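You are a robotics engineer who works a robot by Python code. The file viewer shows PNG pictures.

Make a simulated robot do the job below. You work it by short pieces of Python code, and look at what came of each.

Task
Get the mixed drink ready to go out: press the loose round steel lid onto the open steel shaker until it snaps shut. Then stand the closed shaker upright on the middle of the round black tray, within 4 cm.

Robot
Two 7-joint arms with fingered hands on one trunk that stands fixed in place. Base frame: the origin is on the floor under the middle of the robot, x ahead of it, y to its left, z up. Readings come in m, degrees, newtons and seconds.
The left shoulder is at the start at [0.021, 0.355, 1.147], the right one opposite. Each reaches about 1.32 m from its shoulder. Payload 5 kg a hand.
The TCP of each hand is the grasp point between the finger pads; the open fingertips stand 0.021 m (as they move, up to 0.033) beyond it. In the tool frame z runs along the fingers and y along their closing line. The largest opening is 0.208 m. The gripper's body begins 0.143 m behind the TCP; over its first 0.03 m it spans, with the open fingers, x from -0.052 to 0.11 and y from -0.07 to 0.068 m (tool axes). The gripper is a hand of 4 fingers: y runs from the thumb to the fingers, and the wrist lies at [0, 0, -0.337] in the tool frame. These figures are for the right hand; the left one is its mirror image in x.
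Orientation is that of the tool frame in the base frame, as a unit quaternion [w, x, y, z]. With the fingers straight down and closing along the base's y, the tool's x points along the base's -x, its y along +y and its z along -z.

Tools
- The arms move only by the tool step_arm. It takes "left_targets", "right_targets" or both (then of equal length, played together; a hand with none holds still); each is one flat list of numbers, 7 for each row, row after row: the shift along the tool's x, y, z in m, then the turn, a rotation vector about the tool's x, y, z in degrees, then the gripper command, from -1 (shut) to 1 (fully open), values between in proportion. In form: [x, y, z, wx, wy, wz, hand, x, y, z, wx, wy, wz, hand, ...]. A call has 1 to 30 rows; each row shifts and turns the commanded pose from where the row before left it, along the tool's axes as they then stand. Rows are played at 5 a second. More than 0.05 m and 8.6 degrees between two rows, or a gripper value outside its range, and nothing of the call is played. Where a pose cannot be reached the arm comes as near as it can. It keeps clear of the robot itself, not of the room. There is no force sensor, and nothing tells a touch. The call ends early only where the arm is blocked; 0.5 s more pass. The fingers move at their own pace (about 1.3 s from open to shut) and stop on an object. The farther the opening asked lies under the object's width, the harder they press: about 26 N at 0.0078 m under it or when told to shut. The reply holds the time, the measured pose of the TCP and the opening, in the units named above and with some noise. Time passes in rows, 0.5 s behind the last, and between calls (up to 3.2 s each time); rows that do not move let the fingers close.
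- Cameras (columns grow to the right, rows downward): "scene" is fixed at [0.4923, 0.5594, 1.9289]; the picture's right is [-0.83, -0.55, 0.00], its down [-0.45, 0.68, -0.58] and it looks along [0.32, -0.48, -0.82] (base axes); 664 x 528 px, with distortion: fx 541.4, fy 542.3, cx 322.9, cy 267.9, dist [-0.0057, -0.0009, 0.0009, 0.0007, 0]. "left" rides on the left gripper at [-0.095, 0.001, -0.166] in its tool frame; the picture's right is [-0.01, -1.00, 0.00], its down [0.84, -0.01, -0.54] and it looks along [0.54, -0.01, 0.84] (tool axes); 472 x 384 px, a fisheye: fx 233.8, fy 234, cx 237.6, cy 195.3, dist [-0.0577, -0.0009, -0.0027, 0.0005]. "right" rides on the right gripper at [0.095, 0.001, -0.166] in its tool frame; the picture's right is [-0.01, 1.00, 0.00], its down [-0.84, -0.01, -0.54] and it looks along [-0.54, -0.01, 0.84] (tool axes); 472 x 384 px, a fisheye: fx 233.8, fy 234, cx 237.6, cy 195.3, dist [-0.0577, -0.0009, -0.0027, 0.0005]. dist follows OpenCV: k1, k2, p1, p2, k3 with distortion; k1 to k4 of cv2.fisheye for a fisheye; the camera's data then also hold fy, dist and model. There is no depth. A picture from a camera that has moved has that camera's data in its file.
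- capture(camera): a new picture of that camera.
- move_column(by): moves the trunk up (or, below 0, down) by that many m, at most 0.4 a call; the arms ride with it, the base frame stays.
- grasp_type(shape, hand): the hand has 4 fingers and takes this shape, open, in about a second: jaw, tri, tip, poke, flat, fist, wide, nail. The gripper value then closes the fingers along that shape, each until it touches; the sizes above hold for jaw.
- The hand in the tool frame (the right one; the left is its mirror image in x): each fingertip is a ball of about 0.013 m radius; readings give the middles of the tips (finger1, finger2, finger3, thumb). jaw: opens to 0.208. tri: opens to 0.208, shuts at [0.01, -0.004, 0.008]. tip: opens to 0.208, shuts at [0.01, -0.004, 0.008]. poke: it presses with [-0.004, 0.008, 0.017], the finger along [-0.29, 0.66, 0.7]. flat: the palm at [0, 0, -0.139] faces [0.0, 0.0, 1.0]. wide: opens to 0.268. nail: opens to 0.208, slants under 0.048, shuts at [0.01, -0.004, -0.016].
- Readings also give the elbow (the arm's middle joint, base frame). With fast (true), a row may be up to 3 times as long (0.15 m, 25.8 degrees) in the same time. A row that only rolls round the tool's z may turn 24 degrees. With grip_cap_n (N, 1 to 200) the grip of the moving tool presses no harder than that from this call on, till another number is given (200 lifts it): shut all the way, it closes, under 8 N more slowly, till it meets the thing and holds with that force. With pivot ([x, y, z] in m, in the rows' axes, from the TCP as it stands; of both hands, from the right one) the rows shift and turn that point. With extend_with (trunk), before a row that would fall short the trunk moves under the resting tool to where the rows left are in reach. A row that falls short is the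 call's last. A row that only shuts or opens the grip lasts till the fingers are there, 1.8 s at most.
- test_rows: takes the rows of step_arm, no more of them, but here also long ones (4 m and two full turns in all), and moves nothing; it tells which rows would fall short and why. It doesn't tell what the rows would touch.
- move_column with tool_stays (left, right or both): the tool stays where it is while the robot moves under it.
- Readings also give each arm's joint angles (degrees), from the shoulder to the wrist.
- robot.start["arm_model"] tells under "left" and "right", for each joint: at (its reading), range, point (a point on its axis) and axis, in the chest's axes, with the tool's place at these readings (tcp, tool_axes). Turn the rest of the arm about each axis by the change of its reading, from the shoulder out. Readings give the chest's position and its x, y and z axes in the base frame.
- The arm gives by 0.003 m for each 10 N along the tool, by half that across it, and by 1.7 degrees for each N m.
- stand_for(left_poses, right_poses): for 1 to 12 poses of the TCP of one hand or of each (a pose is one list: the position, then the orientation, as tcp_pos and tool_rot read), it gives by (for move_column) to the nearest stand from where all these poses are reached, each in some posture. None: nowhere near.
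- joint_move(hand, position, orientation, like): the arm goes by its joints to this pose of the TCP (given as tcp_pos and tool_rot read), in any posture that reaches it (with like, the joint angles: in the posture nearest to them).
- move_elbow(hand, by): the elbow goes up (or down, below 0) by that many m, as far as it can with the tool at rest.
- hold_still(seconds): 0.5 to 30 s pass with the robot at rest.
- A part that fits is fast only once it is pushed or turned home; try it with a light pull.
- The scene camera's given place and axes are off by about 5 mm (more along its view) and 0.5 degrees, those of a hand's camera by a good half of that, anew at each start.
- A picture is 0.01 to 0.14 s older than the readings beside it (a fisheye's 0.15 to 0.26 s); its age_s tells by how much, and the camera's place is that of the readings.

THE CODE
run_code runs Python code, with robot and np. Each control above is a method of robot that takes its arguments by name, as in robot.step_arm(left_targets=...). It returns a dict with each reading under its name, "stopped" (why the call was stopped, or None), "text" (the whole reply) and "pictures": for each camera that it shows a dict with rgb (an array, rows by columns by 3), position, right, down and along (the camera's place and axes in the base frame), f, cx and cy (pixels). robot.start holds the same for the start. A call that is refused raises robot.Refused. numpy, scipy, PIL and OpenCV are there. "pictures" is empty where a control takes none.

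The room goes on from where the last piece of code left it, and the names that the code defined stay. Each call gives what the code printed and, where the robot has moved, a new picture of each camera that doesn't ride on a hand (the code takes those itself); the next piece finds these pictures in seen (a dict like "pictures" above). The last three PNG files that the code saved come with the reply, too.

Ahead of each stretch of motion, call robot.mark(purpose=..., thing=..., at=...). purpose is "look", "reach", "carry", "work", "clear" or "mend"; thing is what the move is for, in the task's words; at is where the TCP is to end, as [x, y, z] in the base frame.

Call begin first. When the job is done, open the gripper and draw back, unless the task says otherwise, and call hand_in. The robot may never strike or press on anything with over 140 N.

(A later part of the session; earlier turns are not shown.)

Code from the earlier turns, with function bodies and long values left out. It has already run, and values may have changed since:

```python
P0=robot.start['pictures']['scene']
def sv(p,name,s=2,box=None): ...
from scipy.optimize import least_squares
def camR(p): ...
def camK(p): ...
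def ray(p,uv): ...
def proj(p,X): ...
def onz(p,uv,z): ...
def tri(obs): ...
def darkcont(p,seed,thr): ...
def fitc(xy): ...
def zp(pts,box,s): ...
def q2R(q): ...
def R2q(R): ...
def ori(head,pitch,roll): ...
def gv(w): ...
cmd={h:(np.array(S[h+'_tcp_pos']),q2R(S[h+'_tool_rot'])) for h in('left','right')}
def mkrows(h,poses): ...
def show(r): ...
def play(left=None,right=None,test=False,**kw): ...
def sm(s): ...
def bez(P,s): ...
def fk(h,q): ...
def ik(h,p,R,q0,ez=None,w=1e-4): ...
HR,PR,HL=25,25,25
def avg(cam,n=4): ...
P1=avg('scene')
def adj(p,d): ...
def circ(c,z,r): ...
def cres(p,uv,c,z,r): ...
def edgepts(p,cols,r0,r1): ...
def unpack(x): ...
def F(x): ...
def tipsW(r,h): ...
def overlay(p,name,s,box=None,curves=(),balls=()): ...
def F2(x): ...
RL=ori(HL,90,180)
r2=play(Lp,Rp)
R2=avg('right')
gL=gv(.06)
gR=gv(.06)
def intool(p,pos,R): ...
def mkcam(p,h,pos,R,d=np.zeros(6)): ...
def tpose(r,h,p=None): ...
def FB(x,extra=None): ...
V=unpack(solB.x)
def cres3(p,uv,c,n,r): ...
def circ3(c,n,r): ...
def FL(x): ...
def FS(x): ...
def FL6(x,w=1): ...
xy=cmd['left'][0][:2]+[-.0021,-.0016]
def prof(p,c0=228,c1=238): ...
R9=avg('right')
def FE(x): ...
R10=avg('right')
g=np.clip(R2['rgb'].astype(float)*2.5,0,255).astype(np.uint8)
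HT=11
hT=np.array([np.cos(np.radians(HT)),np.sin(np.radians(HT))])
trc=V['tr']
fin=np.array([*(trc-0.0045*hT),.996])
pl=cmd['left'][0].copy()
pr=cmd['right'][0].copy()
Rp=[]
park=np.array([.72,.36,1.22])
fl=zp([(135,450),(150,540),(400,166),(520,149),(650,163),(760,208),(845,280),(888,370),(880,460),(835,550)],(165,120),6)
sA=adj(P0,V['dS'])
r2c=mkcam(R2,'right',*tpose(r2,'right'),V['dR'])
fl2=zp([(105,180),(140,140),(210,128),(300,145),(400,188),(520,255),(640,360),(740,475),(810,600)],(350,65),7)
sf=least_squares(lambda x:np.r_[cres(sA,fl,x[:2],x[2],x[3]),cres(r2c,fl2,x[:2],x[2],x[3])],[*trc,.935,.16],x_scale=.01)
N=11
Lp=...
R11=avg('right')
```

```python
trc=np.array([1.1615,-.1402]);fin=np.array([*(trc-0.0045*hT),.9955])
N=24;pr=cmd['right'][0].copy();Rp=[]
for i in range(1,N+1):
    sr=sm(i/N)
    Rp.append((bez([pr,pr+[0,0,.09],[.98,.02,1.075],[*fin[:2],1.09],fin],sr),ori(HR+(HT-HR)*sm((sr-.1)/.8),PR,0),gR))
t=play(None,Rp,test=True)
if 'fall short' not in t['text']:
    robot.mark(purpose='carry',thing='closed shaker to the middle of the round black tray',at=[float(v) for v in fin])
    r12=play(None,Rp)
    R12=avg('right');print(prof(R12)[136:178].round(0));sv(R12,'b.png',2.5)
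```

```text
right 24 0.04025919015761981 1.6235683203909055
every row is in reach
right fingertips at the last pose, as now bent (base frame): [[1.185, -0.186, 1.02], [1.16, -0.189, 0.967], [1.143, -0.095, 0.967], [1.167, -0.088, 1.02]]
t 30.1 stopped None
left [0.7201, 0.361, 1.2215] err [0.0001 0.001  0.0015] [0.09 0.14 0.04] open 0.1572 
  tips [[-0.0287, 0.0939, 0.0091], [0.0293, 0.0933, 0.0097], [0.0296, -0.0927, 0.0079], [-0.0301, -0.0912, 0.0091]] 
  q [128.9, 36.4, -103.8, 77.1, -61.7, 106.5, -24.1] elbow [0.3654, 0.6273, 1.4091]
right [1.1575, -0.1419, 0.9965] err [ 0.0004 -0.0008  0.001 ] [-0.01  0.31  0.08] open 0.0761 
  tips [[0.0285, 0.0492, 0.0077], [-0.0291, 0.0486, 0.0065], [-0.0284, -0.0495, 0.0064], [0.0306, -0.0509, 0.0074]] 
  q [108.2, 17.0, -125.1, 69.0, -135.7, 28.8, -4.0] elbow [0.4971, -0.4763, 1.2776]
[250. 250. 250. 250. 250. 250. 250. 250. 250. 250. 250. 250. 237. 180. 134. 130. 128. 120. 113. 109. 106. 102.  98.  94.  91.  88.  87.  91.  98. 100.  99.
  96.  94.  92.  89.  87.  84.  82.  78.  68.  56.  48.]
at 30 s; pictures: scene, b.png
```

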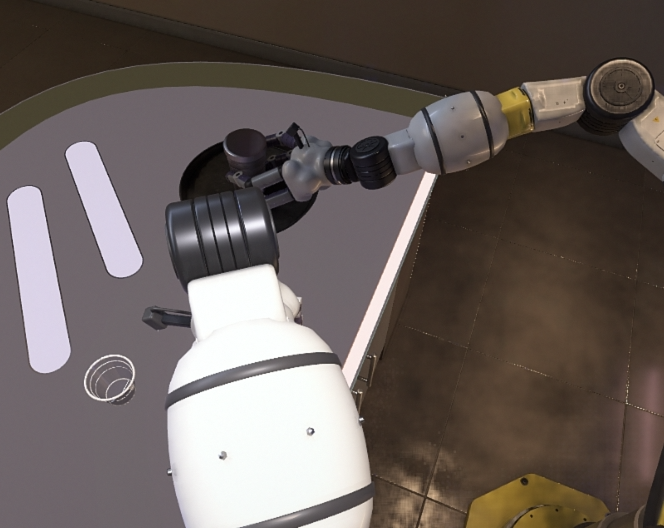

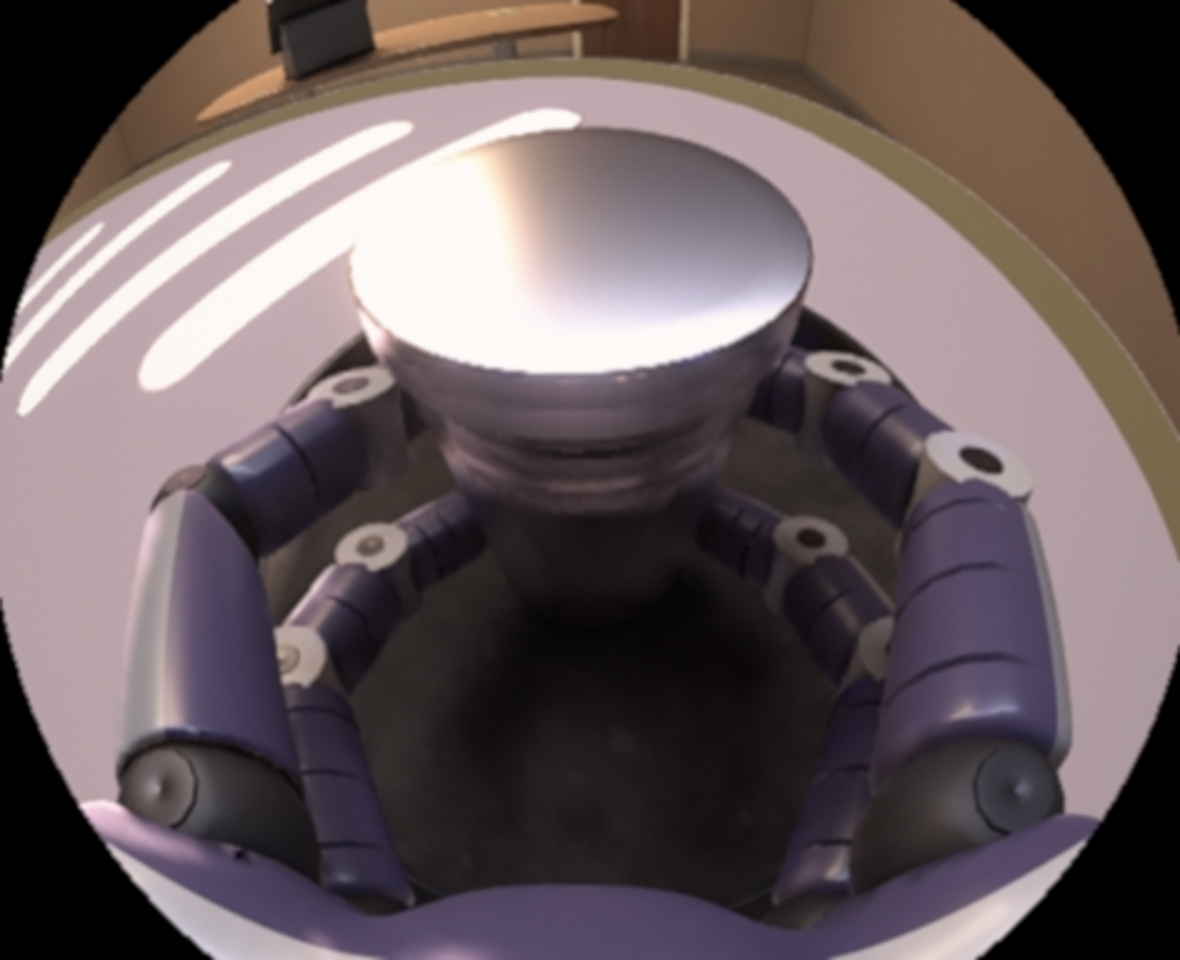

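```python
RT=cmd['right'][1];zT=RT.apply([0,0,1]);pr=cmd['right'][0].copy()
end=pr-0.2*zT+[0,0,.03]
Rp=[(pr,RT,gv(.125))]
N=10
for i in range(1,N+1):
    s=sm(i/N);Rp.append((bez([pr,pr-.12*zT,end],s),RT,gv(.135+.04*min(1,i/4))))
t=play(None,Rp,test=True)
if 'fall short' not in t['text']:
    robot.mark(purpose='clear',thing='closed shaker',at=[float(v) for v in end])
    r13=play(None,Rp)
    R13=avg('right');P13=avg('scene')
    rc=mkcam(R13,'right',*tpose(r13,'right'),V['dR'])
    C=[circ(trc,.937,V['rb']),circ(trc,.937+.1505,.0493),circ(trc,.957,.176)]
    overlay(rc,'a.png',4,(110,40,370,250),C);overlay(adj(P13,V['dS']),'b.png',6,(165,110,335,250),C)
    sv(R13,'c.png',8,(190,50,280,180))
```

```text
right 11 0.03225758588482354 0.0
every row is in reach
right fingertips at the last pose, as now bent (base frame): [[1.007, -0.221, 1.134], [0.982, -0.225, 1.082], [0.964, -0.129, 1.082], [0.989, -0.122, 1.135]]
t 33.6 stopped None
left [0.7197, 0.3611, 1.2217] err [-0.0003  0.0011  0.0017] [0.09 0.14 0.04] open 0.1572 
  tips [[-0.0287, 0.0939, 0.0091], [0.0293, 0.0933, 0.0097], [0.0296, -0.0927, 0.0079], [-0.0301, -0.0912, 0.0091]] 
  q [128.8, 36.5, -103.8, 77.3, -61.7, 106.4, -24.1] elbow [0.3629, 0.6299, 1.4116]
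right [0.9795, -0.1763, 1.1105] err [ 0.0003 -0.0007  0.0005] [-0.03 -0.12 -0.04] open 0.1733 
  tips [[0.0293, 0.0991, 0.0095], [-0.0287, 0.1002, 0.0076], [-0.0291, -0.0996, 0.0081], [0.0297, -0.1006, 0.0078]] 
  q [123.9, 31.8, -123.2, 101.6, -135.7, 43.7, -0.5] elbow [0.405, -0.5971, 1.3795]
at 34 s; pictures: scene, a.png, b.png, c.png
```

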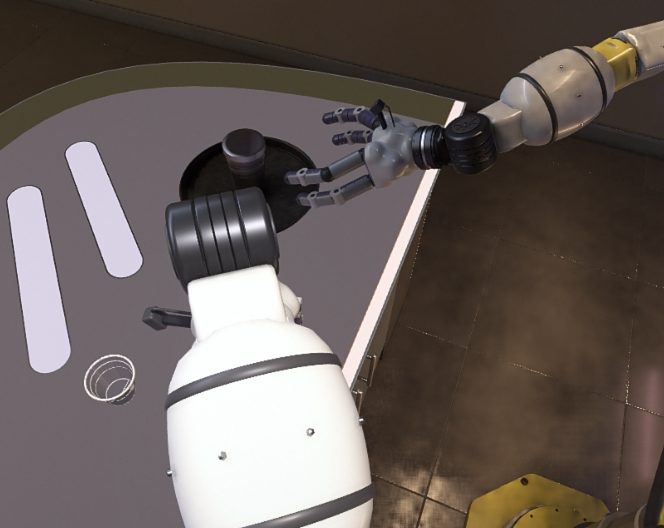

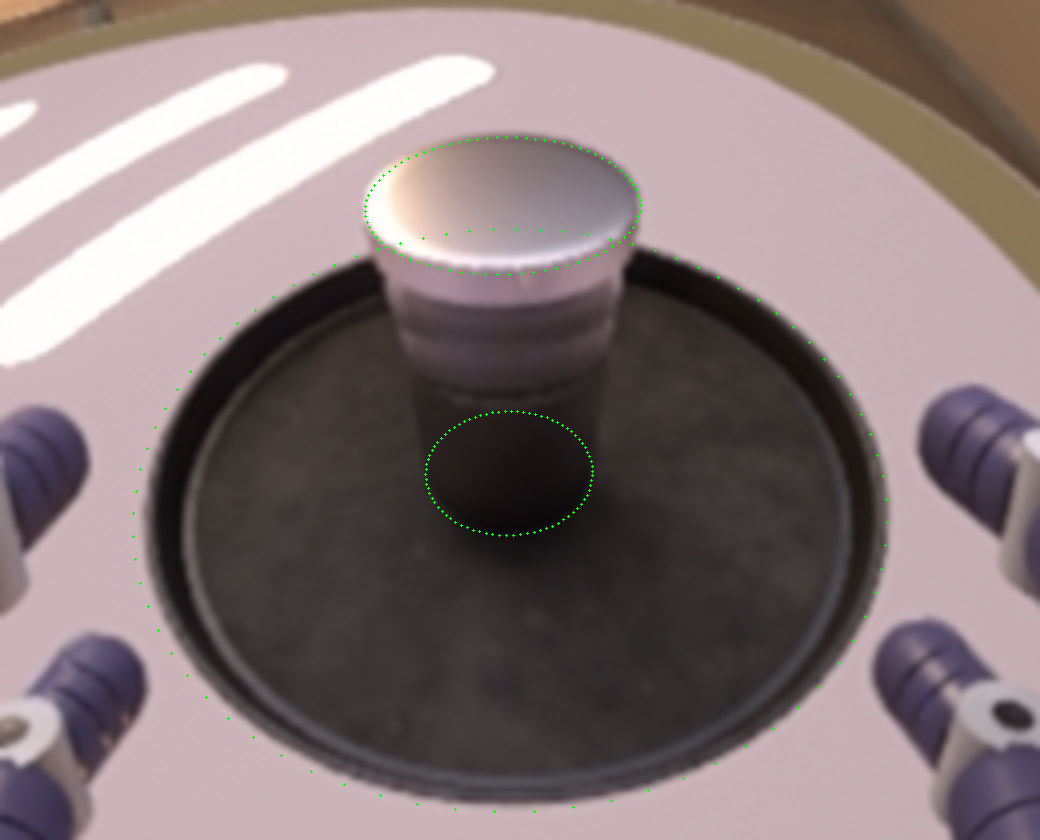

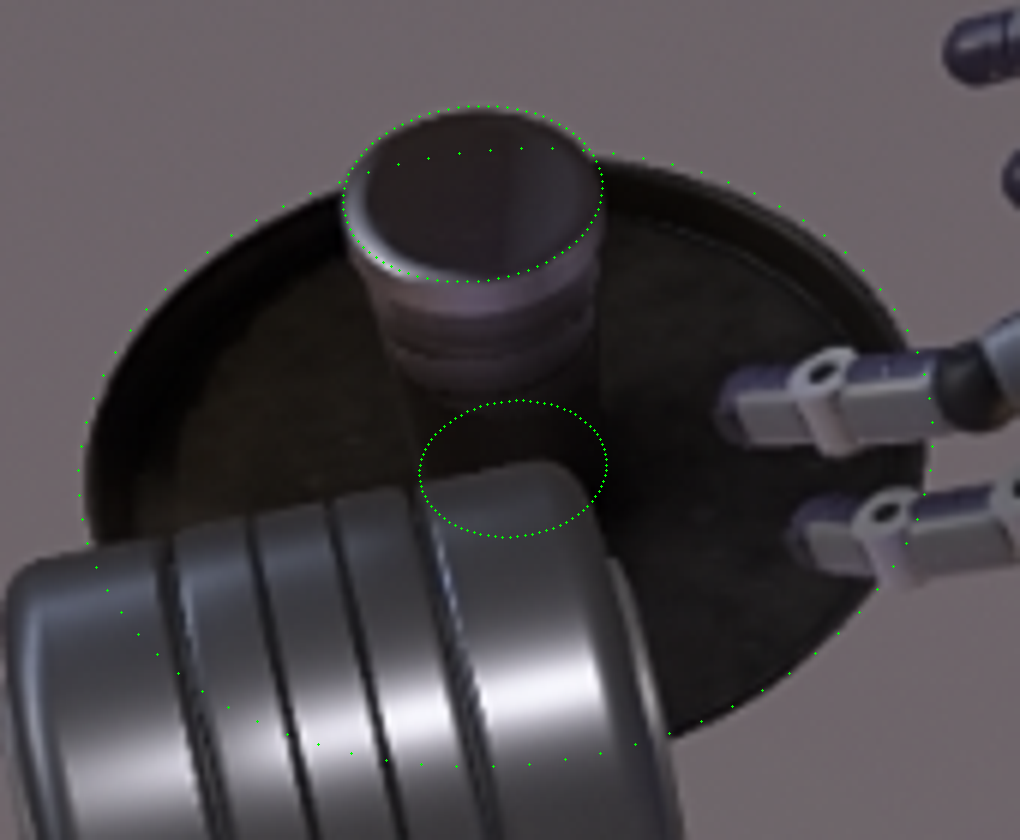

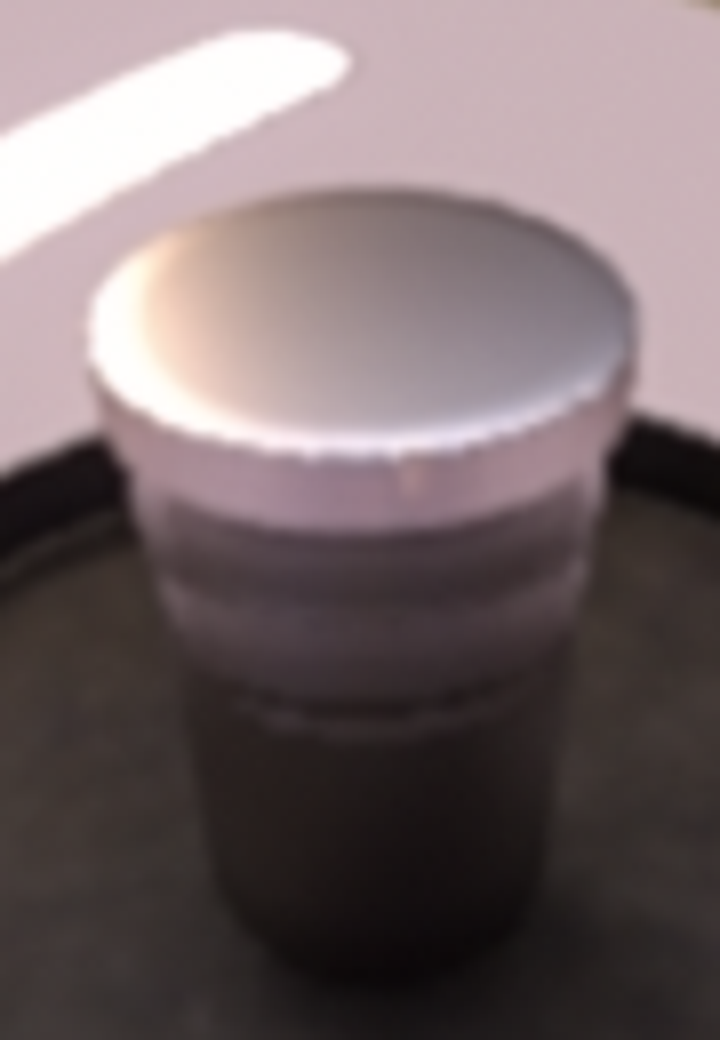

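Request:
hand_in()

```text
Handed in.
```

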